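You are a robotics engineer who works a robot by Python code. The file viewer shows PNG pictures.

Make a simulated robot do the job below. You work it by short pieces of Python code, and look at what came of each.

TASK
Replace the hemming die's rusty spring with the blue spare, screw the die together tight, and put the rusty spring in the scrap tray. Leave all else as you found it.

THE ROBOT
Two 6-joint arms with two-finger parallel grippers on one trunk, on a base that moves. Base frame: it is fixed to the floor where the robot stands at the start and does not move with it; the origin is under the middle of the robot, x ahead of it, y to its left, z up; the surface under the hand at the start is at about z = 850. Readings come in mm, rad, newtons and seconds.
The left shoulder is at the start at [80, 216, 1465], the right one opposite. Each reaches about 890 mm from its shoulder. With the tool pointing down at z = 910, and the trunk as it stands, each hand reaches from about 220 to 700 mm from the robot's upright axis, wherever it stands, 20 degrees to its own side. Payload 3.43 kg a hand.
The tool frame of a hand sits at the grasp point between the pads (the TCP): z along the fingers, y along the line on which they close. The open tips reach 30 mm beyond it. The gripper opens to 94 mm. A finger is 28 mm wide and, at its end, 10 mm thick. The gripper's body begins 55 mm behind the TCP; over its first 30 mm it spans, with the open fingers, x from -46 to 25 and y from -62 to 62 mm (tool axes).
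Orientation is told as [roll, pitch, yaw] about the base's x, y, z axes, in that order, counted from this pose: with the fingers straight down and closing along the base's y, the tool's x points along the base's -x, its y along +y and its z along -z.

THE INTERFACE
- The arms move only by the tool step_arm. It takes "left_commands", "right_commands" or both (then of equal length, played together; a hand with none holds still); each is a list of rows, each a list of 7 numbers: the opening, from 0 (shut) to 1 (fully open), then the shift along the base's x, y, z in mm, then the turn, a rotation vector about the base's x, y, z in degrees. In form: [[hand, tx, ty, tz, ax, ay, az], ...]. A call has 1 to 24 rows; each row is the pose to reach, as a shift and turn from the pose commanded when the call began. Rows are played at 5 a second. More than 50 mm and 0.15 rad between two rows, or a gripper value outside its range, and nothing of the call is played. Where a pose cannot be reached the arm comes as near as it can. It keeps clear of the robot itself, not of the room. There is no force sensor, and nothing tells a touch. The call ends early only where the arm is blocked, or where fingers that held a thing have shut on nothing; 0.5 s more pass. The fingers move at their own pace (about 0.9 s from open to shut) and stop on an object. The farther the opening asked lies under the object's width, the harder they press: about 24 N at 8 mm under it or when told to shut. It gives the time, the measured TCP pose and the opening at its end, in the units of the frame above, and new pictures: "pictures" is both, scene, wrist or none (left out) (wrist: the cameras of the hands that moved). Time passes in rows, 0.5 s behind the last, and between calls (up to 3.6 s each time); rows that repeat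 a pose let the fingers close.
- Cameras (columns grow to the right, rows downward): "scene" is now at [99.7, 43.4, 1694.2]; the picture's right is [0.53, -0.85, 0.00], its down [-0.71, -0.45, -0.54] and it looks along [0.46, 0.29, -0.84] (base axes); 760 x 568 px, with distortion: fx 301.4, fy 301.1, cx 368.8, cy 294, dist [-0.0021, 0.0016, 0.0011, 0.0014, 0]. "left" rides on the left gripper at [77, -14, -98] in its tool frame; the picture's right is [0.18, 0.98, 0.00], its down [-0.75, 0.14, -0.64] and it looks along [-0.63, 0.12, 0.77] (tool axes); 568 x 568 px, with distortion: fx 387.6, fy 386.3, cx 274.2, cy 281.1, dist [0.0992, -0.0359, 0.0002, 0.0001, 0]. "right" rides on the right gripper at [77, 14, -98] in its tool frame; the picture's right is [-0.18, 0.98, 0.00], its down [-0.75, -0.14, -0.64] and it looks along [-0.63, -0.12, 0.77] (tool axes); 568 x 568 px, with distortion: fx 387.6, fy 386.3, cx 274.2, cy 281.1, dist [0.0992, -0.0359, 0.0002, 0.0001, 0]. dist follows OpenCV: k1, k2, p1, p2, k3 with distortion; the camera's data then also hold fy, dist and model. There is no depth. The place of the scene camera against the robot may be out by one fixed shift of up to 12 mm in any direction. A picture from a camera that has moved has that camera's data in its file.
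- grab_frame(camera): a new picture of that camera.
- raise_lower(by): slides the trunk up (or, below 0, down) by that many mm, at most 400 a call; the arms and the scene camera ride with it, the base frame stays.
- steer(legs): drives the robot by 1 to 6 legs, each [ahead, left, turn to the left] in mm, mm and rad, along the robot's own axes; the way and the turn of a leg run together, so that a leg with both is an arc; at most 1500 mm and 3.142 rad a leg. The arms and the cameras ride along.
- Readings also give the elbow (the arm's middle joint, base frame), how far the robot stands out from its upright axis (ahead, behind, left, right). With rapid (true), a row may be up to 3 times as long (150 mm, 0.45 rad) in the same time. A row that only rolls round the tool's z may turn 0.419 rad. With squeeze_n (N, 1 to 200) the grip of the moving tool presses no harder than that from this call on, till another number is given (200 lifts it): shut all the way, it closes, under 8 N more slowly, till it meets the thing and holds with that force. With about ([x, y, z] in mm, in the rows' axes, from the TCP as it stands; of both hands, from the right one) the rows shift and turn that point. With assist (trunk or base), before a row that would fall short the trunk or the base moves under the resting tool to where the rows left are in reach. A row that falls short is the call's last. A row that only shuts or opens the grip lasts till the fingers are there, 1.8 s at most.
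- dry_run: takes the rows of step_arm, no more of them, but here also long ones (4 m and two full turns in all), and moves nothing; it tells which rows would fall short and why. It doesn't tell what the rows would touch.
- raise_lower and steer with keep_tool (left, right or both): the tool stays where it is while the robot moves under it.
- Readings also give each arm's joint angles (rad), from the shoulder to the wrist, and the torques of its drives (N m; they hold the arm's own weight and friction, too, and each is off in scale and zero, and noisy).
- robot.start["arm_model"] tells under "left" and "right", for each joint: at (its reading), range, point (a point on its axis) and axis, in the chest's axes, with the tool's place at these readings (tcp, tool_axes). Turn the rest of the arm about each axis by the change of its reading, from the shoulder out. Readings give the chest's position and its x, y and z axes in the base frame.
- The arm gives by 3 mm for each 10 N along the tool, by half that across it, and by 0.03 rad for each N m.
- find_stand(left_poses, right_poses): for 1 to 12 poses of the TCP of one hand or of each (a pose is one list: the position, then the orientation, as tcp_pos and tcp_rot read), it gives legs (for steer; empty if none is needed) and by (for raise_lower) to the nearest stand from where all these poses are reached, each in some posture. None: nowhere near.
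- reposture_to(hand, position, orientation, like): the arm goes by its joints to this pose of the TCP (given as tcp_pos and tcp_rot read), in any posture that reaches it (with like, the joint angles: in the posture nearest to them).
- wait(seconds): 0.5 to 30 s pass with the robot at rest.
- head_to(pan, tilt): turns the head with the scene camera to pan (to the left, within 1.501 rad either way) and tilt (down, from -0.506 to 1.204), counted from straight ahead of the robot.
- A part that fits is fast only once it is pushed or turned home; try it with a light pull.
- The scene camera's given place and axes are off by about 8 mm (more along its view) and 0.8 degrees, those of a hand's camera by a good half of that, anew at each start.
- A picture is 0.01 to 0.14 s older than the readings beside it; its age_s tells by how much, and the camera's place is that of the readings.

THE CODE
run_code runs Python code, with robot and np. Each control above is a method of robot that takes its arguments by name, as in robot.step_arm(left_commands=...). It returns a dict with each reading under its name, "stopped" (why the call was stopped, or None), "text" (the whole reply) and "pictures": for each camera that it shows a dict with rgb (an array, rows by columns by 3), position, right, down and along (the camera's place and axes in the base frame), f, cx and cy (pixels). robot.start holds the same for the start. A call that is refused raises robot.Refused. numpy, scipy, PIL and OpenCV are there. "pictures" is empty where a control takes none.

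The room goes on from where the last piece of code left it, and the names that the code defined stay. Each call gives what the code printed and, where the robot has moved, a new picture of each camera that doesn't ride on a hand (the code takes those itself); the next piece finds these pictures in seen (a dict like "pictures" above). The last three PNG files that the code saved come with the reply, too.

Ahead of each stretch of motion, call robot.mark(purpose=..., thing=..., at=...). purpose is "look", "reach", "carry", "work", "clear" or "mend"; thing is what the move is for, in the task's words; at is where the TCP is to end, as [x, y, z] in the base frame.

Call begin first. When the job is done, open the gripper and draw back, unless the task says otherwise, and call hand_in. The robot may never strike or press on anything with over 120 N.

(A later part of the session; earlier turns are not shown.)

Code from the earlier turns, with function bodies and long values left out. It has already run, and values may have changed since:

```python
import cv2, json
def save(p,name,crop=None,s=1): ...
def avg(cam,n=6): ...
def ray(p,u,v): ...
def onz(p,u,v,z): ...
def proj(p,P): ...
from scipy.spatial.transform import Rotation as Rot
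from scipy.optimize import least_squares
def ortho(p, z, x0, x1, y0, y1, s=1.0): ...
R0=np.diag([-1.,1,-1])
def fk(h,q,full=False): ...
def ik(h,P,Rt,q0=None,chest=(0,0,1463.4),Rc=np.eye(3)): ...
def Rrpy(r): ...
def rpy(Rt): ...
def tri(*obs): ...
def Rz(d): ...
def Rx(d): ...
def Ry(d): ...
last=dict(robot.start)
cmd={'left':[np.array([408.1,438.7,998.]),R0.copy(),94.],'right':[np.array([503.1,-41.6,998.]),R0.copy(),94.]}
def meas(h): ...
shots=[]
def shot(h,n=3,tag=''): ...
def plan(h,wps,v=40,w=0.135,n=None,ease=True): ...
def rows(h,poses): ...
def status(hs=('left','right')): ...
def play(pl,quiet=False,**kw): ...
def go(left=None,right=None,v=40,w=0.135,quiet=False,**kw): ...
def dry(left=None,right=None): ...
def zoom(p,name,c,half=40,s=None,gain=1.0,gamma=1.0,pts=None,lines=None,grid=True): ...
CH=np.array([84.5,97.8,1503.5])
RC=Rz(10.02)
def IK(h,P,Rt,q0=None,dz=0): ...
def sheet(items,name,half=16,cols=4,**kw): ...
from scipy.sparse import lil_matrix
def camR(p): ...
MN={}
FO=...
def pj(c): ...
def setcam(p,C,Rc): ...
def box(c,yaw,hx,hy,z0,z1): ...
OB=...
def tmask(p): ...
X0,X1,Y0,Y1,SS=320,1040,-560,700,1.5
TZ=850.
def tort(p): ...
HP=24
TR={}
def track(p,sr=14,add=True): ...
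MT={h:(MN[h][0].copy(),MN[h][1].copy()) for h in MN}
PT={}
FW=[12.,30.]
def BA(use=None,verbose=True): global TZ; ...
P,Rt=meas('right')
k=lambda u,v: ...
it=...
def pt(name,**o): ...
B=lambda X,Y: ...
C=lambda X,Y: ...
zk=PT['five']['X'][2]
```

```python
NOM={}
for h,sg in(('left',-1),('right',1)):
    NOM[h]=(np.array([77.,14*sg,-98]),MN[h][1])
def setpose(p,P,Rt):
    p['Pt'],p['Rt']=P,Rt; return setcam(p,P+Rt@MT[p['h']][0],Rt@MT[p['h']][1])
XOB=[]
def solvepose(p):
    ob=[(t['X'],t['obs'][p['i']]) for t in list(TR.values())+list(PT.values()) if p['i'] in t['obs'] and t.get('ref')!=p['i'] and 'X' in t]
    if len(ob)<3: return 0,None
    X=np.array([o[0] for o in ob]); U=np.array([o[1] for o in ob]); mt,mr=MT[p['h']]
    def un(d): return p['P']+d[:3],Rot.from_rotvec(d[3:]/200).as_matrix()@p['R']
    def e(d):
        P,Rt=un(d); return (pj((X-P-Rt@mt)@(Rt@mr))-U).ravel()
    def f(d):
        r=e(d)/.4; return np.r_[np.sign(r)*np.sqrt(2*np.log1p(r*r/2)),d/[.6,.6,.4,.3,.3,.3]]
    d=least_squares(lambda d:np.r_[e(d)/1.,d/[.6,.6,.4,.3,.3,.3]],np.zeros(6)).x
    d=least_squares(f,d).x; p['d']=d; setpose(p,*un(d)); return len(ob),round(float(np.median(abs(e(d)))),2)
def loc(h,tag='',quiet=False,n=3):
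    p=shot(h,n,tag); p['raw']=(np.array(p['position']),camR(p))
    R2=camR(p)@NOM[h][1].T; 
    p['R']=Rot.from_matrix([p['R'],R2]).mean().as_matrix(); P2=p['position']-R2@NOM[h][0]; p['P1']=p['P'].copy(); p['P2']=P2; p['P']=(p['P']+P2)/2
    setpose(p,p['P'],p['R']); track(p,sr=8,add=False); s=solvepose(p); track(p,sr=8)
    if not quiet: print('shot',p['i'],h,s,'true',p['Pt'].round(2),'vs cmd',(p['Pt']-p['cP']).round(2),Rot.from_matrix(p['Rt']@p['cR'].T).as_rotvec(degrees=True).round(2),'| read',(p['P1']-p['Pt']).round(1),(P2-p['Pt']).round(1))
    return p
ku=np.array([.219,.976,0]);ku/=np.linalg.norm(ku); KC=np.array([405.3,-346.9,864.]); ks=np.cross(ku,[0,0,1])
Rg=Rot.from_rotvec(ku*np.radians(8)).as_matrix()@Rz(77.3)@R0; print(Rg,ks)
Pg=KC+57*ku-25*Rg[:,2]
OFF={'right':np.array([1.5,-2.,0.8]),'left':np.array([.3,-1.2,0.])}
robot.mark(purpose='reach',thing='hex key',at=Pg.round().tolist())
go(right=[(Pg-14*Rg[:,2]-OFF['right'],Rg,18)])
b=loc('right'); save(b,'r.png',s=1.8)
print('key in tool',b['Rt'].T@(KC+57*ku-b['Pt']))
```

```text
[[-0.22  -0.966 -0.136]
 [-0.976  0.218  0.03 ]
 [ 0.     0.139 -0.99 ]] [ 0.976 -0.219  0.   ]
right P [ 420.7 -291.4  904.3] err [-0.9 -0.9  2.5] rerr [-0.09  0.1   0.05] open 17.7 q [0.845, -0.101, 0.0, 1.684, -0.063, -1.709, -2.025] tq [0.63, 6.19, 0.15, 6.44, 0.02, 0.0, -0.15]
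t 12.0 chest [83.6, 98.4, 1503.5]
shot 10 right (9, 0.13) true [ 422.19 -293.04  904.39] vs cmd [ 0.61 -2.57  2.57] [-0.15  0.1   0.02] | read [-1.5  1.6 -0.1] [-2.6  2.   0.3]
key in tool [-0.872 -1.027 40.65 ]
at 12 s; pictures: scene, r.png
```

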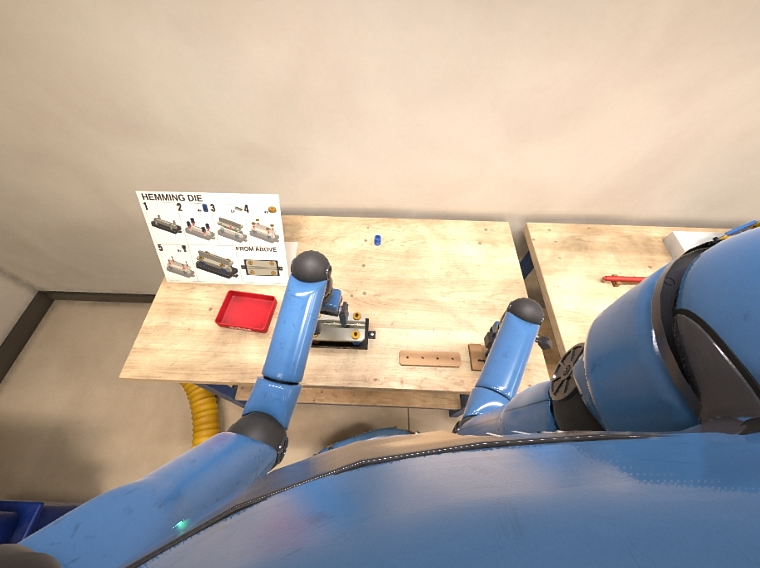

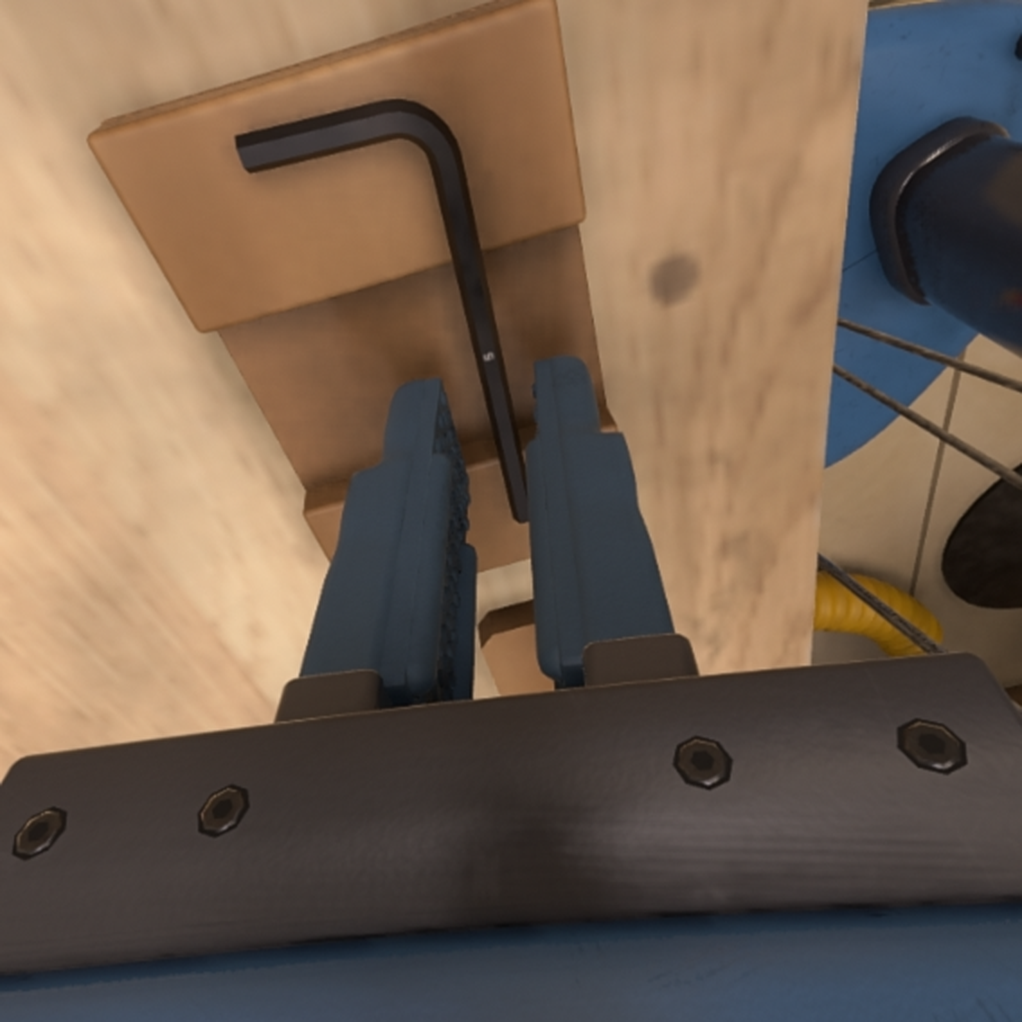

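```python
b=shots[10]
it=[(b,k(440,379)),(b,k(534,363)),(b,k(488,356)),(b,k(201,331)),(b,k(304,514)),(b,k(306,492)),(b,k(521,522)),(b,k(241,157))]
print([np.round(c,1) for p,c in it]); sheet(it,'a.png',gain=1.5,gamma=.8)
BAsrc='''
from scipy.optimize._numdiff import approx_derivative,group_columns
import scipy.sparse as sp, scipy.sparse.linalg as spl
def BA(use=None,verbose=True,show=6):
    global TZ
    S=[p for p in shots if (use is None or p['i'] in use) and not p.get('skip')]; si={p['i']:k for k,p in enumerate(S)}
    T=[t for t in TR.values() if sum(i in si for i in t['obs'])>1]; N=[t for t in PT.values() if sum(i in si for i in t['obs'])>1]
    ob=[(si[i],k,*uv) for k,t in enumerate(T+N) for i,uv in t['obs'].items() if i in si]; ob=np.array(ob); oi=ob[:,0].astype(int); ok=ob[:,1].astype(int)
    hs=np.array([p['h']=='right' for p in S]).astype(int); n0=15; n1=n0+6*len(S); n2=n1+2*len(T)
    x=np.zeros(n2+3*len(N))
    for k,h in enumerate(('left','right')):
        x[6*k:6*k+3]=MT[h][0]-NOM[h][0]; x[6*k+3:6*k+6]=Rot.from_matrix(MT[h][1]@NOM[h][1].T).as_rotvec()*200
    x[12]=TZ;x[13:15]=FW; x[n0:n1]=np.ravel([p.get('d',np.zeros(6)) for p in S]); x[n1:n2]=np.ravel([t['X'][:2] for t in T]); x[n2:]=np.ravel([t['X'] for t in N])
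    Ps=np.array([p['P'] for p in S]); Rs=np.array([p['R'] for p in S])
    def un(x):
        mt=np.array([NOM[h][0]+x[6*k:6*k+3] for k,h in enumerate(('left','right'))]); mr=np.array([Rot.from_rotvec(x[6*k+3:6*k+6]/200).as_matrix()@NOM[h][1] for k,h in enumerate(('left','right'))])
        d=x[n0:n1].reshape(-1,6); P=Ps+d[:,:3]; Rr=Rot.from_rotvec(d[:,3:]/200).as_matrix()@Rs
        C=P+np.einsum('nij,nj->ni',Rr,mt[hs]); Rc=Rr@mr[hs]
        X=np.r_[np.c_[x[n1:n2].reshape(-1,2),np.full(len(T),x[12])],x[n2:].reshape(-1,3)]
        return mt,mr,d,P,Rr,C,Rc,X
    def f(x):
        mt,mr,d,P,Rr,C,Rc,X=un(x)
        r=(pj(np.einsum('ni,nij->nj',X[ok]-C[oi],Rc[oi]))-ob[:,2:]).ravel()/.35
        r=np.sign(r)*np.sqrt(2*np.log1p(r*r/2))
        fo=[(pj((np.array([sx*x[13],sy*(o+x[14])/2,30])-mt[int(h=='right')])@mr[int(h=='right')])[0]-[u,v])/(.4 if sx>0 else np.array([.5,1.2])) for h,o,sy,sx,u,v in FO]
        return np.r_[r,(d/[.7,.7,.5,.35,.35,.35]).ravel(),np.ravel(fo),x[:12]/np.tile([3,3,3,1.2,1.2,1.2],2),x[14]/2]
    r=f(x); Sp=lil_matrix((len(r),len(x)),dtype=int)
    for m in range(len(ob)):
        c=list(range(6*hs[oi[m]],6*hs[oi[m]]+6))+[12]+list(range(n0+6*oi[m],n0+6*oi[m]+6))+([n1+2*ok[m],n1+2*ok[m]+1] if ok[m]<len(T) else [n2+3*(ok[m]-len(T))+e for e in range(3)])
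        Sp[2*m,c]=1;Sp[2*m+1,c]=1
    for m in range(6*len(S)): Sp[2*len(ob)+m,n0+m]=1
    Sp[2*len(ob)+6*len(S):,:n0]=1
    Sp=Sp.tocsr(); gr=np.r_[np.arange(15),15+np.tile(np.arange(6),len(S)),21+np.tile(np.arange(2),len(T)),21+np.tile(np.arange(3),len(N))].astype(int)
    for it in range(60):
        r=f(x); J=approx_derivative(f,x,method='2-point',abs_step=1e-4,sparsity=(Sp,gr)); Hh=(J.T@J).tocsc()
        dx=-spl.spsolve(Hh+1e-4*sp.eye(len(x)),J.T@r); st=1
        while st>.01 and (f(x+st*dx)**2).sum()>(r**2).sum(): st*=.5
        if (f(x+.6*st*dx)**2).sum()<(f(x+st*dx)**2).sum(): st*=.6
        x=x+st*dx
        if (r**2).sum()-(f(x)**2).sum()<.02: break
    mt,mr,d,P,Rr,C,Rc,X=un(x)
    for k,h in enumerate(('left','right')): MT[h]=(mt[k],mr[k])
    for k,p in enumerate(S): p['d']=d[k].copy(); p['Pt'],p['Rt']=P[k],Rr[k]; setcam(p,C[k],Rc[k])
    for k,t in enumerate(T+N): t['X']=X[k].copy()
    TZ=x[12]; FW[:]=x[13:15]
    for t in TR.values():
        if len(t['obs'])==1: t['X']=onz(shots[t['ref']],*t['obs'][t['ref']],TZ)
    if verbose:
        e=pj(np.einsum('ni,nij->nj',X[ok]-C[oi],Rc[oi]))-ob[:,2:]
        sd=np.sqrt(np.diag(spl.splu((Hh+1e-6*sp.eye(len(x))).tocsc()).solve(np.eye(len(x),15))[:15]))
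        print('it',it,'nobs',len(ob),'med err',np.median(abs(e)),'\\nmount',x[:15],'\\nsd',sd,'\\nrms d',np.sqrt((d**2).mean(0))); print('finger res',(r[2*len(ob)+6*len(S):][:2*len(FO)]).round(1))
        for p in S[-show:]: print(p['i'],p['h'],p['d'].round(2),'vs cmd',(p['Pt']-p['cP']).round(1),Rot.from_matrix(p['Rt']@p['cR'].T).as_rotvec(degrees=True).round(2))
'''
exec(BAsrc); FW[1]=0
```

```text
[array([243.9, 210.1]), array([296.2, 201.2]), array([270.6, 197.3]), array([111.2, 183.4]), array([168.4, 285.1]), array([169.5, 272.8]), array([288.9, 289.5]), array([133.4,  86.7])]
a.png scale 10 tile 320
at 12 s; pictures: a.png
```

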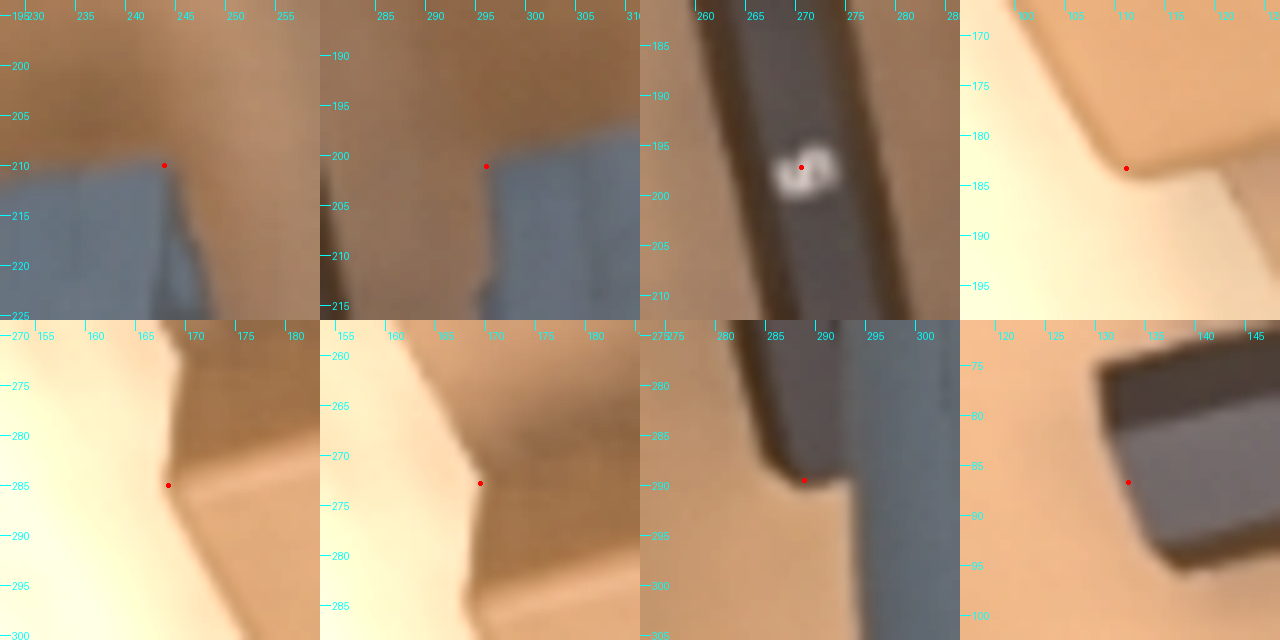

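```python
FO+=[('right',17.7,-1,1,244.6,208.8),('right',17.7,1,1,296.2,200.3)]
pt('five',s10=(271,197.9));pt('blockB',s10=(110,185.3));pt('blockA',s10=(167.8,285.4));pt('gapA',s10=(169.8,272.5));pt('keyend',s10=(290.8,290));pt('keytip',s9=(178,30.3),s10=(133.3,87.6))
BA()
for n,t in PT.items(): print(n,t['X'].round(1))
for n in('five','keyend','keytip','blockA','gapA'): print(n,b['Rt'].T@(PT[n]['X']-b['Pt']))
```

```text
five [ 414.8 -303.5  866.6] [0.14, 0.2, 0.14, 0.47]
blockB [ 464.6 -331.1  861.4] [0.24, 0.2, 0.3, 0.32]
blockA [ 472.9 -283.   860.8] [0.28, 0.26, 0.38, 0.26]
gapA [ 470.9 -284.6  854.7] [0.67, 0.11, 0.71, 0.2]
keyend [ 425.1 -257.2  865.9] [0.31, 0.23, 0.49]
keytip [ 438.6 -353.8  860.9] [0.27, 0.27]
it 3 nobs 764 med err 0.018819191424228165 
mount [ -1.577   0.951   3.614   0.754  -1.298   0.101   4.875   0.566   2.2     0.491  -0.523   0.244 849.176  13.605   1.454] 
sd [0.367 0.438 0.396 0.511 0.463 0.349 0.323 0.233 0.395 0.243 0.288 0.298 0.498 0.116 0.219] 
rms d [0.723 0.522 0.285 0.121 0.14  0.146]
finger res [ 0.5  0.7 -0.3 -0.6  0.2 -0.9 -0.7  1.1 -0.4 -0.5  0.1  0.5 -0.1 -0.6  0.  -2.2  0.2 -0.5  0.7  0.3  0.4  0.  -0.5  1.3  0.   0.8]
5 right [-0.66 -0.78  0.   -0.12 -0.23  0.1 ] vs cmd [ 1.  -0.1  1. ] [-0.24  0.05  0.25]
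6 left [-1.35 -0.06  0.14  0.15  0.06  0.13] vs cmd [ 0.3 -1.1  1. ] [-0.1  -0.06 -0.03]
7 right [ 0.29  0.45  0.12  0.04  0.13 -0.3 ] vs cmd [ 1.3 -1.   1.3] [0.21 0.1  0.07]
8 left [ 0.6   0.27  0.04  0.2  -0.16 -0.22] vs cmd [ 0.4 -1.3 -0.3] [ 0.22 -0.28  0.  ]
9 right [-0.62  0.3   0.34  0.13  0.03  0.07] vs cmd [ 1.7 -2.2  1. ] [0.19 0.44 0.11]
10 right [ 1.36 -0.21 -0.69 -0.09  0.13 -0.06] vs cmd [-0.1 -1.   2. ] [-0.11  0.15  0.06]
five [ 413.4 -303.4  868.4]
blockA [ 471.5 -282.9  862.8]
gapA [ 469.8 -284.6  856.3]
blockB [ 463.2 -331.1  863.2]
keyend [ 423.9 -257.   867.7]
FL [543.8 206.4 929.6]
BL [603.2 196.5 928.3]
baseFL [532.4 242.8 871.6]
lugL1 [570.9 258.5 857.9]
lugL2 [594.7 255.4 855.9]
plateFL [532.3 225.9 915.7]
ribfoot [569.3 227.1 916.7]
ribtop [569.8 227.2 939.5]
ribback [585.1 224.7 939.2]
keytip [ 435.6 -354.3  869.6]
five [13.334  0.216 35.854]
keyend [-34.197   0.041  36.416]
keytip [ 58.204 -32.077  30.191]
blockA [-19.365 -52.254  33.964]
gapA [-17.343 -51.933  40.512]
at 12 s; pictures: none, as the robot has not moved
```

```python
def grip(h,o,quiet=False,**kw): return play({h:[(cmd[h][0],cmd[h][1],o)]},quiet,**kw)
P=cmd['right'][0]+Rg@[0.7,0,13.5]
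go(right=[(P,None,None)],v=10)
KEYPICK=(P.copy(),Rg.copy())
grip('right',0)
b=loc('right'); save(b,'r.png',s=1.8)
def handover(Kp,tiltL,yaw,ang=98,dR=57,dL=25,zR=25,zL=20):
    RL=Rz(yaw)@Rx(-tiltL)@R0; RR=Rz(yaw)@Rx(ang-tiltL)@R0; Kp=np.array(Kp,float)
    return Kp-RL@[dL,0,zL],RL,Kp-RR@[dR,0,zR],RR
for Kp in([470,0,990],[450,0,980],[480,30,1000]):
  for t in(30,45,55):
    PL,RL,PR,RR=handover(Kp,t,10)
    a1=IK('left',PL,RL,[-.3,.2,0,1.6,.5,-1.9,0]);a2=IK('right',PR,RR,[0,0,0,1.6,-1,-1.6,0])
    print(Kp,t,a1[0],round(a1[1],1),a2[0],round(a2[1],1))
```

```text
right P [ 419.1 -291.7  889.8] err [-0.5 -1.   1.3] rerr [ 0.04  0.13 -0.01] open 17.7 q [0.848, -0.099, 0.0, 1.639, -0.063, -1.667, -2.026] tq [0.62, 6.37, 0.66, 6.08, -0.01, 0.05, -0.18]
t 12.8 chest [83.9, 97.4, 1505.1]
right P [ 420.  -291.6  890.5] err [ 0.4 -0.9  2. ] rerr [-0.07  0.16 -0.01] open 4.9 q [0.848, -0.099, 0.0, 1.641, -0.063, -1.669, -2.025] tq [0.16, 6.84, 0.23, 5.53, -0.03, 0.11, -0.14]
t 13.8 chest [83.9, 97.4, 1505.1]
shot 11 right (4, 0.06) true [ 420.67 -291.93  889.94] vs cmd [ 1.09 -1.18  1.49] [-0.07  0.06  0.  ] | read [-0.7  0.3  0.6] [-0.9  0.  -1.2]
[470, 0, 990] 30 [-0.713  0.146  0.     1.648  0.391 -1.444  0.732] 0.0 [ 0.443  0.074  0.     1.396  1.113 -1.936 -0.274] 0.0
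[470, 0, 990] 45 [-0.62   0.06   0.     1.642  0.652 -1.251  0.555] 0.0 [ 0.369  0.021  0.     1.622  0.91  -1.908 -0.168] 0.0
[470, 0, 990] 55 [-0.564  0.023  0.     1.591  0.864 -1.146  0.384] 0.0 [ 0.299 -0.002  0.     1.742  0.759 -1.897 -0.102] 0.0
[450, 0, 980] 30 [-0.74   0.096  0.     1.679  0.383 -1.416  0.749] 0.0 [ 0.457  0.025  0.     1.421  1.101 -1.939 -0.304] 0.0
[450, 0, 980] 45 [-0.644  0.01   0.     1.669  0.647 -1.218  0.56 ] 0.0 [ 0.38  -0.031  0.     1.65   0.901 -1.901 -0.197] 0.0
[450, 0, 980] 55 [-0.586 -0.026  0.     1.614  0.866 -1.113  0.378] 0.0 [ 0.306 -0.058  0.     1.771  0.752 -1.883 -0.127] 0.0
[480, 30, 1000] 30 [-0.636  0.134  0.     1.695  0.415 -1.505  0.677] 0.0 [ 0.359  0.077  0.     1.424  1.143 -1.874 -0.206] 0.0
[480, 30, 1000] 45 [-0.537  0.054  0.     1.681  0.677 -1.327  0.508] 0.0 [ 0.284  0.036  0.     1.637  0.927 -1.859 -0.09 ] 0.0
[480, 30, 1000] 55 [-0.477  0.02   0.     1.626  0.882 -1.233  0.35 ] 0.0 [ 0.213  0.02   0.     1.748  0.769 -1.86  -0.018] 0.0
at 14 s; pictures: scene, r.png
```

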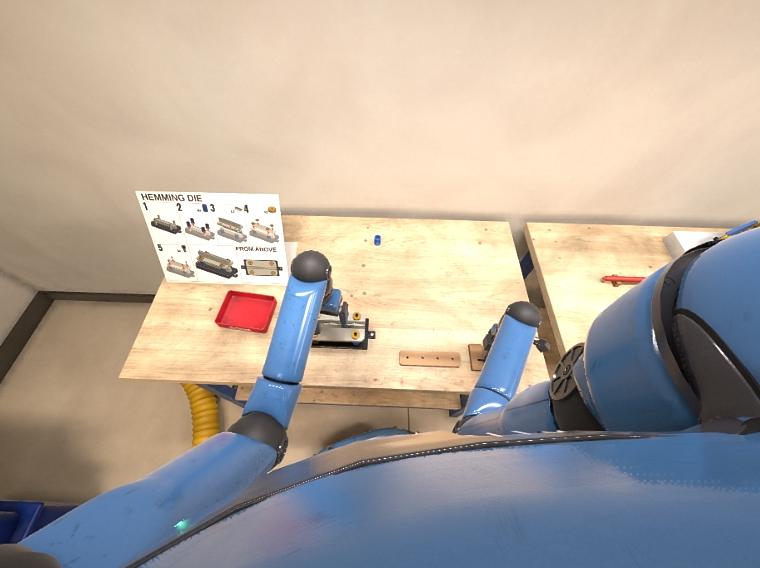

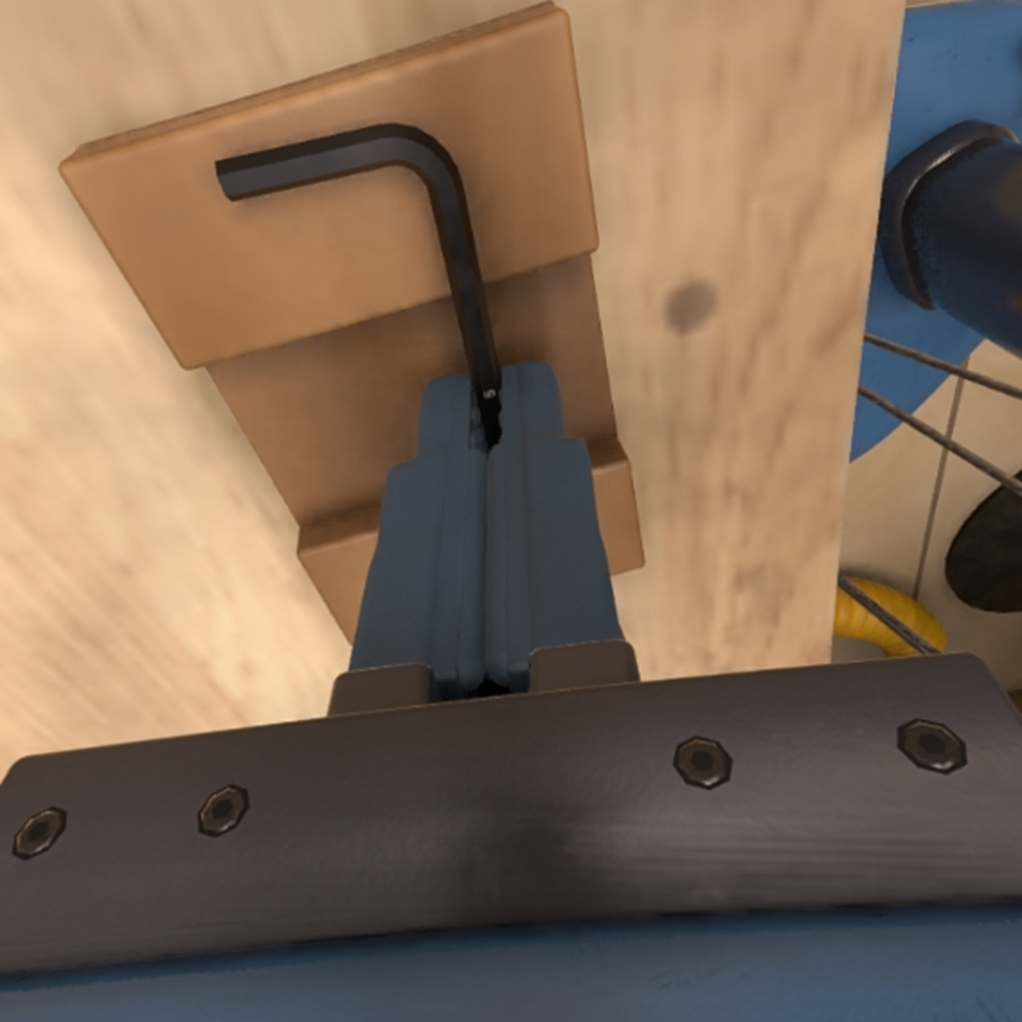

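```python
HO=([480,30,1000],40,10)
PL,RL,PR,RR=handover(*HO,zL=21)
robot.mark(purpose='carry',thing='hex key',at=PR.round().tolist())
P=cmd['right'][0]
go(right=[(P+[0,0,45],None,None),(PR-[.5,-1,1.2],RR,None)],left=[(PL-35*RL[:,2]-OFF['left'],RL,24)])
a=loc('left');b=loc('right');save(a,'l.png',s=1.8);save(b,'r.png',s=1.8)
```

```text
left P [ 531.9  136.5 1034.8] err [33.8 65.5 -8.1] rerr [ 28.16  -1.88 -18.74] open 73.4 q [-0.517, 0.234, 0.0, 1.688, 0.208, -1.847, 0.236] tq [-0.5, 12.72, -0.13, 6.44, 0.25, 0.07, -0.02]
right P [ 445.4 -229.8  949.6] err [ -93.9 -249.8  -62.4] rerr [-30.85 -29.27  50.49] open 4.9 q [0.702, -0.054, 0.0, 1.754, 0.058, -2.005, -1.651] tq [0.77, 8.35, 0.34, 5.92, 0.2, -0.35, -0.16]
t 15.1 chest [84.1, 97.6, 1505.1]
shot 12 left (87, 0.06) true [ 532.1   136.69 1033.88] vs cmd [34.03 65.7  -9.02] [ 28.34  -1.88 -18.69] | read [-0.2 -0.2  0.9] [-0.5  0.   0.3]
shot 13 right (16, 0.06) true [ 444.62 -230.04  949.59] vs cmd [ -94.7  -250.06  -62.46] [-30.89 -29.25  50.55] | read [0.8 0.2 0. ] [-1.4  0.3  0.2]
at 15 s; pictures: scene, l.png, r.png
```

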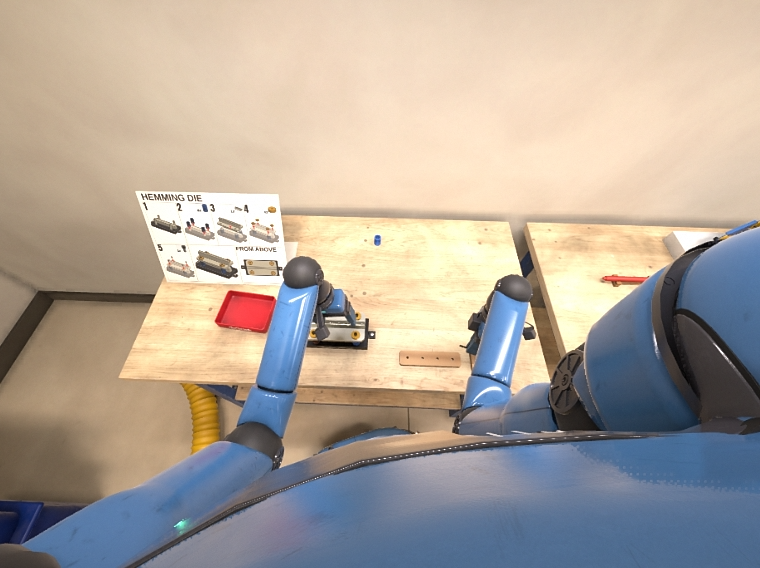

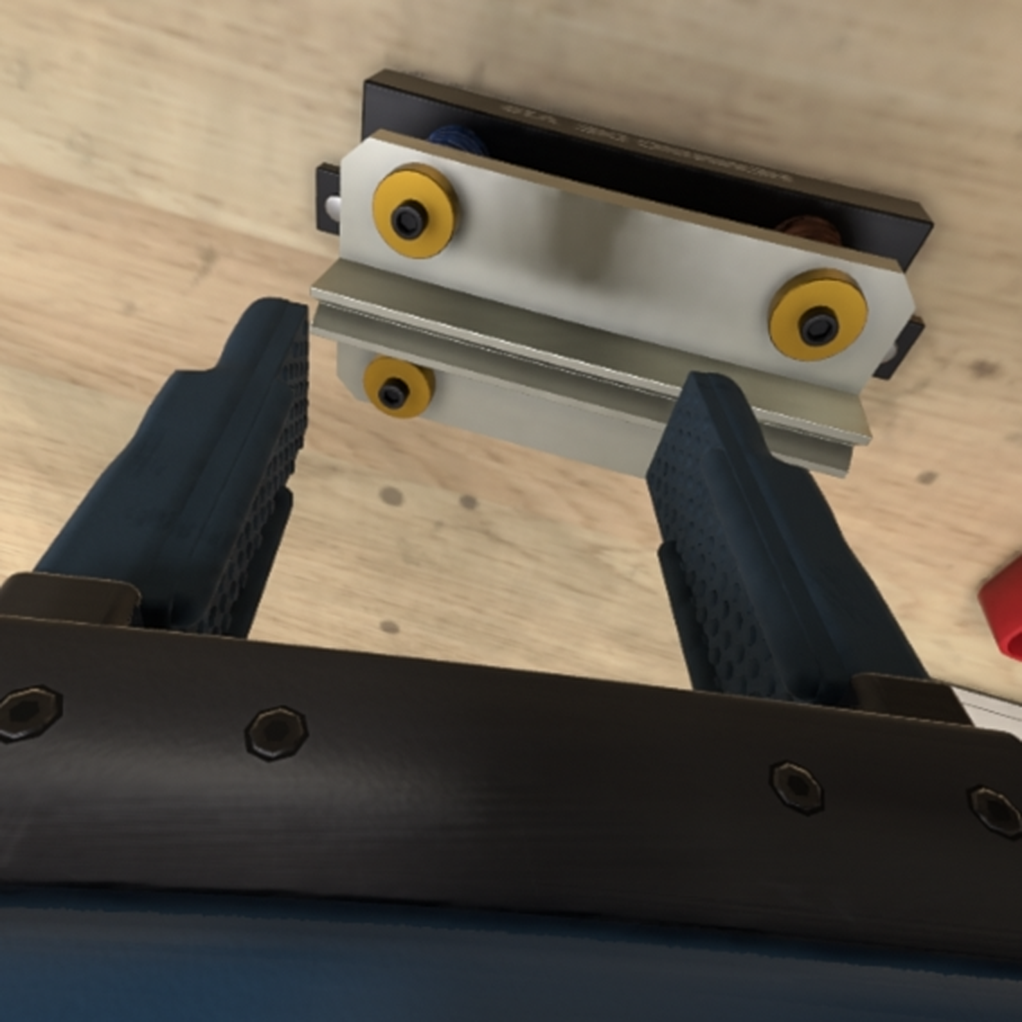

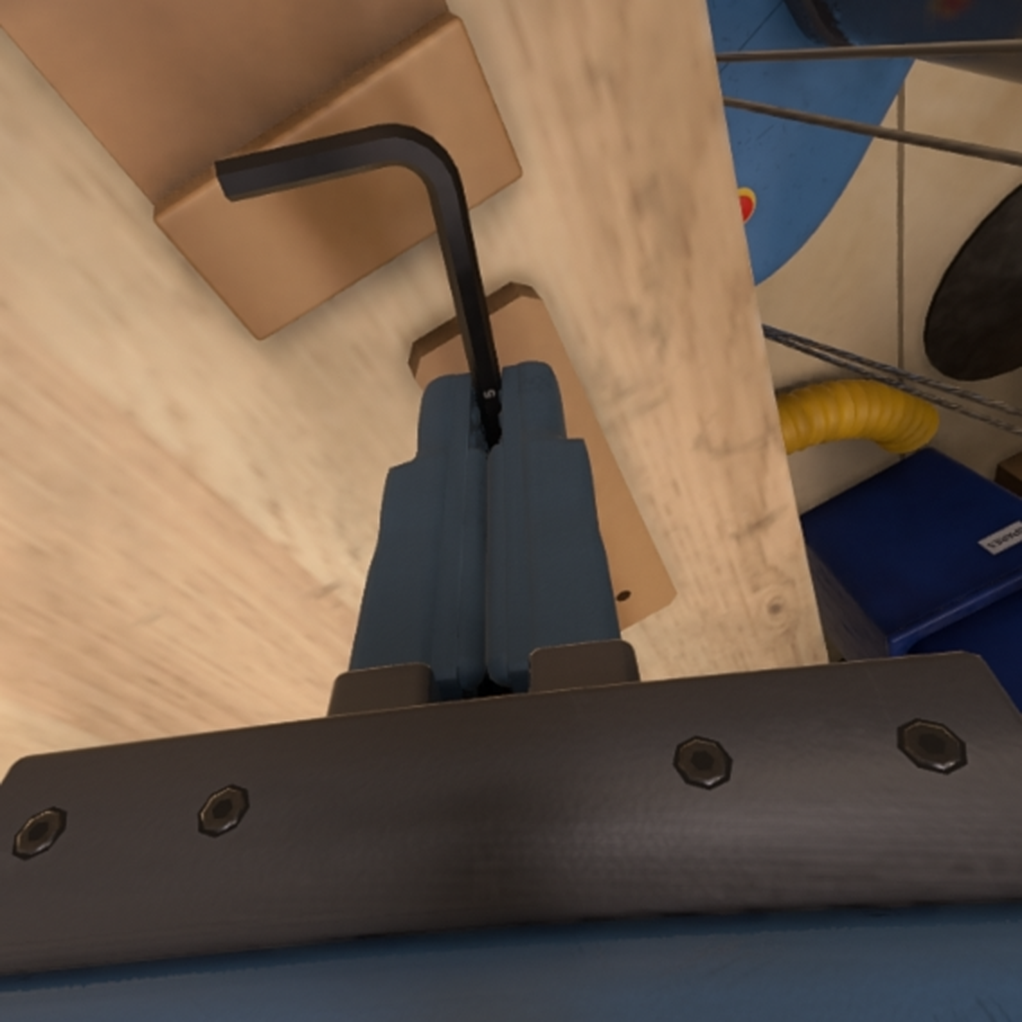

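```python
print(last['text']); print([k_ for k_ in last if k_ not in robot.start])
print(robot.dry_run(left_commands=[[73/94,0,0,0,0,0,0]],right_commands=[[0,0,0,0,0,0,0]]))
print(robot.dry_run(right_commands=[[0,0,0,400,0,0,0]]))
keep={h:list(cmd[h]) for h in cmd}
cmd['right']=[KEYPICK[0],KEYPICK[1],0]; cmd['left']=[shots[8]['cP'],shots[8]['cR'],94]
W={'right':[(KEYPICK[0]+[0,0,45],None,None),(PR-[.5,-1,1.2],RR,None)],'left':[(PL-35*RL[:,2]-OFF['left'],RL,24)]}
n=max(len(plan(h,x)) for h,x in W.items()); pl={h:plan(h,x,n=n) for h,x in W.items()}
for i in range(2,6): print(i,pl['left'][i][0],pl['left'][i][2],pl['right'][i][0],rpy(pl['right'][i][1]))
```

```text
time_s: 15.1
left_tcp_pos: [531.9, 136.5, 1034.8]
left_tcp_rot: [-0.209, -0.035, -0.168]
left_opening: 73.4
left_joint angles: [-0.517, 0.234, 0.0, 1.688, 0.208, -1.847, 0.236]
left_joint torques: [-0.5, 12.72, -0.13, 6.44, 0.25, 0.07, -0.02]
left_elbow: [238.1, 283.5, 1159.3]
right_tcp_pos: [445.4, -229.8, 949.6]
right_tcp_rot: [0.299, -0.081, 1.127]
right_opening: 4.9
right_joint angles: [0.702, -0.054, 0.0, 1.754, 0.058, -2.005, -1.651]
right_joint torques: [0.77, 8.35, 0.34, 5.92, 0.2, -0.35, -0.16]
right_elbow: [215.0, -109.7, 1141.8]
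right hand out of reach, approached as far as the arm can: row 4 (row 4: joint 5 at its end (1 is at the shoulder); short by 7.0 mm and 0.035 rad)
left joints allow a turn about the tool's z of: [3.142, -2.618]
right joints allow a turn about the tool's z of: [4.538, -1.222]
trunk travel left (down, up): [-836.0, 4.0]
robot x, y, heading: [86.1, 97.0, 0.175]
stands out: [509.0, 381.0, 376.0, 494.0]
chest position: [84.1, 97.6, 1505.1]
chest axes: [[0.9848, 0.1735, -0.0003], [-0.1735, 0.9848, -0.0001], [0.0002, 0.0001, 1.0]]
head pan, tilt: [-0.3, 1.052]
["left joints allow a turn about the tool's z of", "right joints allow a turn about the tool's z of", 'right hand out of reach, approached as far as the arm can']
{'stopped': None, 'text': 'every row is in reach', 'every row is in reach': '', 'pictures': {}}
{'stopped': None, 'text': 'right hand would fall short: row 1 (row 1: joint 5 at its end (1 is at the shoulder); short by 399.0 mm and 0.0 rad; no clear posture reaches the last pose from here; it does with the base 141.0 mm ahead and -141.0 to the left and the trunk moved by -300.0; with assist the robot looks for a place from which the rows are in reach)', 'right hand would fall short': 'row 1 (row 1: joint 5 at its end (1 is at the shoulder); short by 399.0 mm and 0.0 rad; no clear posture reaches the last pose from here; it does with the base 141.0 mm ahead and -141.0 to the left and the trunk moved by -300.0; with assist the robot looks for a place from which the rows are in reach)', 'pictures': {}}
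2 [ 535.141  145.25  1032.71 ] 79.29411764705883 [ 434.711 -251.491  943.379] [ 0.241 -0.057  1.208]
3 [ 531.197  137.35  1033.794] 73.41176470588235 [ 445.839 -222.607  950.684] [ 0.32 -0.09  1.1 ]
4 [ 527.253  129.45  1034.878] 67.52941176470588 [ 456.967 -193.723  957.99 ] [ 0.403 -0.114  0.99 ]
5 [ 523.309  121.55  1035.961] 61.64705882352941 [ 468.096 -164.839  965.295] [ 0.488 -0.129  0.877]
at 15 s; pictures: scene
```

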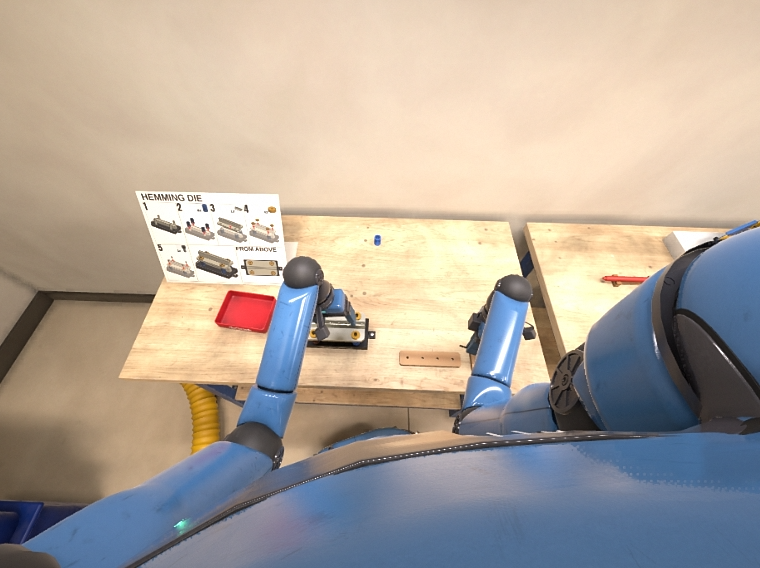

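```python
cmd['left']=list(pl['left'][3]); cmd['right']=[shots[13]['Pt'].copy(),shots[13]['Rt'].copy(),0]
for i in(12,13): shots[i]['cP'],shots[i]['cR']=cmd[shots[i]['h']][:2]
DZ=0
def FK(h,q):
    p,r=fk(h,q); return CH+[0,0,DZ]+RC@p,RC@r
def jpath(h,P,Rt,o=None,q1=None,start=None,n=10,qs=None):
    s=start or cmd[h]; qa,e=IK(h,s[0],s[1],qs,dz=DZ); qb,e2=IK(h,P,Rt,qa if q1 is None else q1,dz=DZ); assert e2<.5,(qb,e2)
    o=s[2] if o is None else o
    W=[(*FK(h,qa+(qb-qa)*t),s[2]+(o-s[2])*t) for t in np.linspace(0,1,n+1)[1:-1]]
    return [(p,Rot.from_matrix(r).as_matrix(),oo) for p,r,oo in W]+[(np.array(P,float),Rt,o)]
def play(pl,quiet=False,**kw):
    n=len(next(iter(pl.values()))); k=int(np.ceil(n/24)); b=np.linspace(0,n,k+1).round().astype(int)
    if k>1:
        sel=np.unique(np.linspace(0,n-1,24).round().astype(int))
        t=robot.dry_run(**{h+'_commands':rows(h,[p[j] for j in sel]) for h,p in pl.items()})['text']
        if 'every row is in reach' not in t: raise RuntimeError(t)
    for i in range(k):
        A={h+'_commands':rows(h,p[b[i]:b[i+1]]) for h,p in pl.items()}
        t=robot.dry_run(**A)['text']
        if 'every row is in reach' not in t: raise RuntimeError(t)
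        r=robot.step_arm(**A,**kw)
        last.update(r)
        for h,p in pl.items(): cmd[h]=list(p[b[i+1]-1])
        if r['stopped'] or 'out of reach' in r['text']:
            print('STOPPED',r['text']); status(pl.keys()); raise RuntimeError('stopped')
        ex=[l for l in r['text'].split('\n') if l.split(':')[0] not in robot.start and 'allow a turn' not in l]
        if ex: print('NOTE',ex)
    if not quiet: status(pl.keys()); print('t',last['time_s'],'chest',last['chest position'])
    return r
go(right=jpath('right',PR-[0,0,0.5],RR),left=jpath('left',PL-35*RL[:,2]-OFF['left'],RL,24))
a=loc('left');b=loc('right');save(a,'l.png',s=1.8);save(b,'r.png',s=1.8)
```

```text
left P [ 497.6   70.  1043.6] err [-0.5 -1.   0.7] rerr [ 0.04 -0.17 -0.15] open 25.3 q [-0.518, 0.054, 0.0, 1.808, 0.593, -1.484, 0.578] tq [-0.59, 10.48, -0.03, 6.79, 0.68, 0.32, -0.06]
right P [ 540.5   20.  1013.1] err [0.7 1.  0.4] rerr [ 0.58  0.27 -0.32] open 4.9 q [0.316, 0.047, 0.0, 1.566, 1.009, -1.859, -0.127] tq [0.57, 9.4, 0.28, 5.77, 1.13, 0.0, -0.16]
t 17.8 chest [83.9, 97.4, 1505.1]
shot 14 left (57, 0.1) true [ 498.62   69.86 1041.77] vs cmd [ 0.55 -1.13 -1.12] [ 0.37 -0.23  0.09] | read [-1.   0.1  1.8] [ 0.3 -0.8  0.2]
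shot 15 right (5, 0.22) true [ 538.95   19.43 1012.21] vs cmd [-0.86  0.41 -0.54] [ 0.44  0.3  -0.17] | read [1.5 0.6 0.9] [ 0.7  0.9 -0.3]
at 18 s; pictures: scene, l.png, r.png
```

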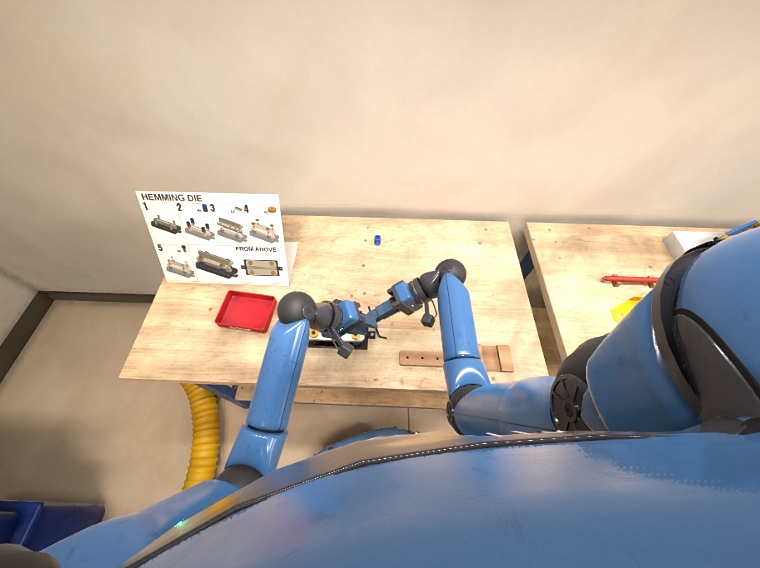

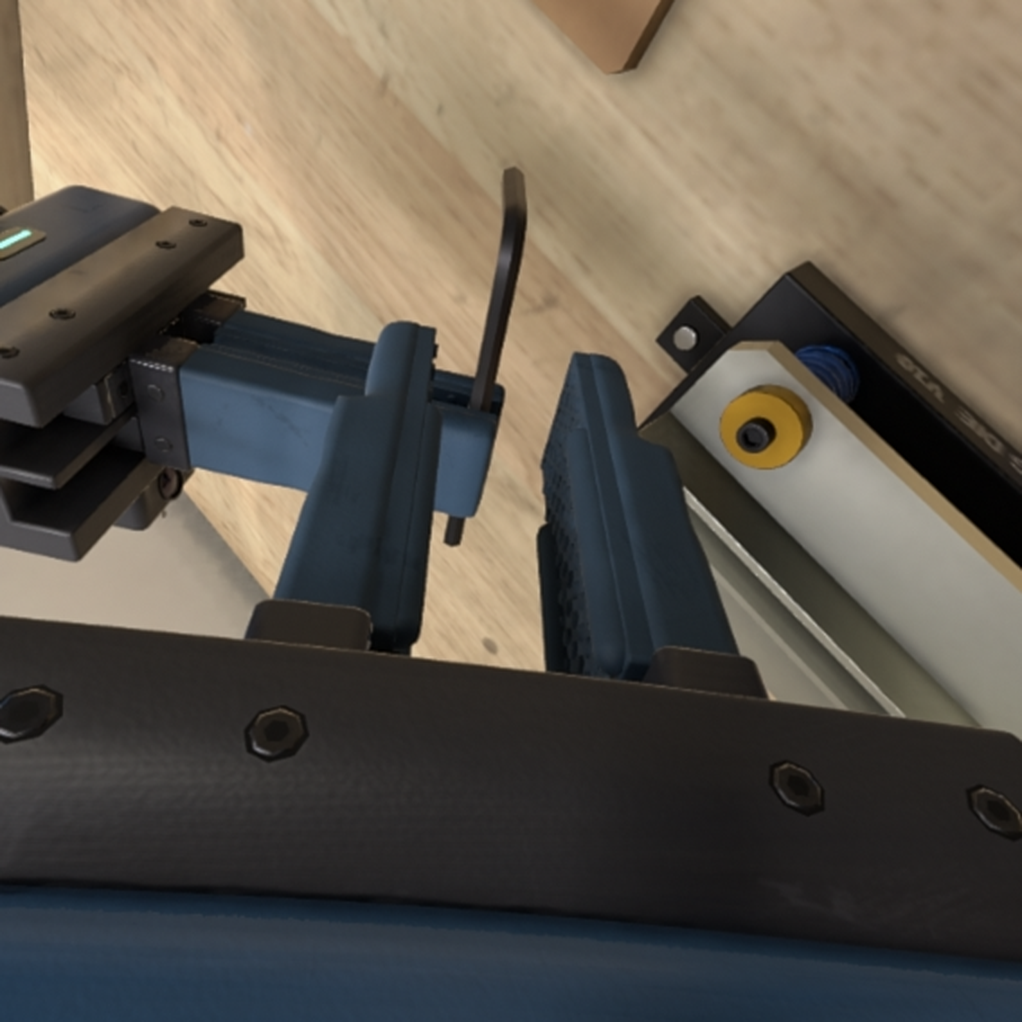

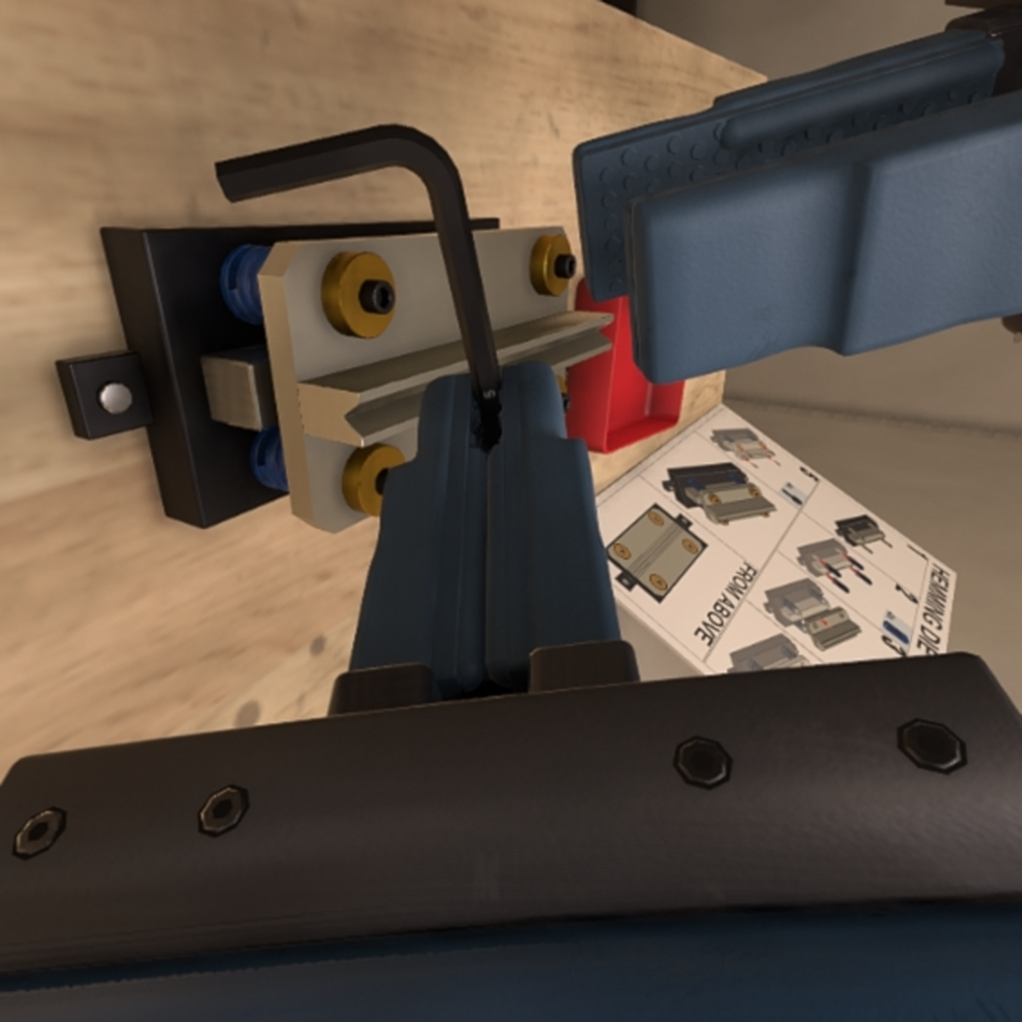

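```python
KL,KS,KR=92.,33.,7.5
def keylines(KL=None,KS_=None):
    KL=KL or 92.; KS_=KS_ or KS
    path=[(np.array([-KL,0,0]),np.array([0,0,-1.]))]+[(np.array([-KR+KR*np.sin(t),0,KR-KR*np.cos(t)]),np.array([np.sin(t),0,-np.cos(t)])) for t in np.linspace(0,np.pi/2,7)]+[(np.array([0,0,KS_]),np.array([1.,0,0]))]
    L=[np.array([c+2.887*(np.cos(a)*n+np.sin(a)*np.array([0,1,0])) for c,n in path]) for a in np.radians(np.arange(0,360,60))]
    return L+[np.array([l[e] for l in L+L[:1]]) for e in(0,-1)]
u=PT['keyend']['X']-PT['five']['X'];u[2]=0;u/=np.linalg.norm(u)
c=PT['five']['X']+u*((PT['keytip']['X']-PT['five']['X'])@u)-[0,0,2.5]; s=np.cross(u,[0,0,1]); RK=np.stack([-u,np.cross(s,-u),s],1)
KEY0=(c.copy(),RK.copy())
g=shots[11]; kR=(g['Rt'].T@(c-g['Pt']),g['Rt'].T@RK); print(kR)
def keyworld(p,kk): return p['Pt']+p['Rt']@kk[0],p['Rt']@kk[1]
def keyov(p,kw): return [proj(p,l@kw[1].T+kw[0]) for l in keylines()]
a,b=shots[14],shots[15]; kw=keyworld(b,kR)
zoom(a,'a.png',(275,200),(80,120),gain=1.5,gamma=.7,lines=keyov(a,kw));zoom(b,'b.png',(205,150),100,gain=1.5,gamma=.7,lines=keyov(b,kw))
print('key in left',a['Rt'].T@(kw[0]-a['Pt']),Rot.from_matrix(a['Rt'].T@kw[1]).as_rotvec(degrees=True))
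it=[(shots[8],k(204,218)),(shots[12],k(407,220)),(shots[14],k(752,437)),(shots[15],k(383,298)),
(shots[12],k(819,329)),(shots[15],k(569,266)),(shots[12],k(391,395)),(shots[15],k(147,231)),
(shots[12],k(364,82)),(shots[14],k(783,276)),(shots[8],k(130,88)),(shots[1],(779/1.7,168/1.7))]
print([np.round(c,1) for p,c in it]); sheet(it,'c.png',gain=1.8,gamma=.7)
```

```text
(array([57.547,  1.187, 24.539]), array([[ 1.   , -0.002,  0.001],
       [ 0.001, -0.14 , -0.99 ],
       [ 0.002,  0.99 , -0.14 ]]))
a.png u=194.5+X/4 v=79.5+Y/4
b.png u=104.5+X/5 v=49.5+Y/5
key in left [26.831 -0.685 53.865] [-0.123  0.612 -0.04 ]
[array([112.8, 120.6]), array([225.6, 121.7]), array([417.3, 242.3]), array([212.3, 165.1]), array([454.5, 182.3]), array([315.6, 147.3]), array([216.7, 218.9]), array([ 81.2, 127.8]), array([201.7,  45.1]), array([434.5, 152.8]), array([71.7, 48.4]), array([458.2,  98.8])]
c.png scale 10 tile 320
at 18 s; pictures: a.png, b.png, c.png
```

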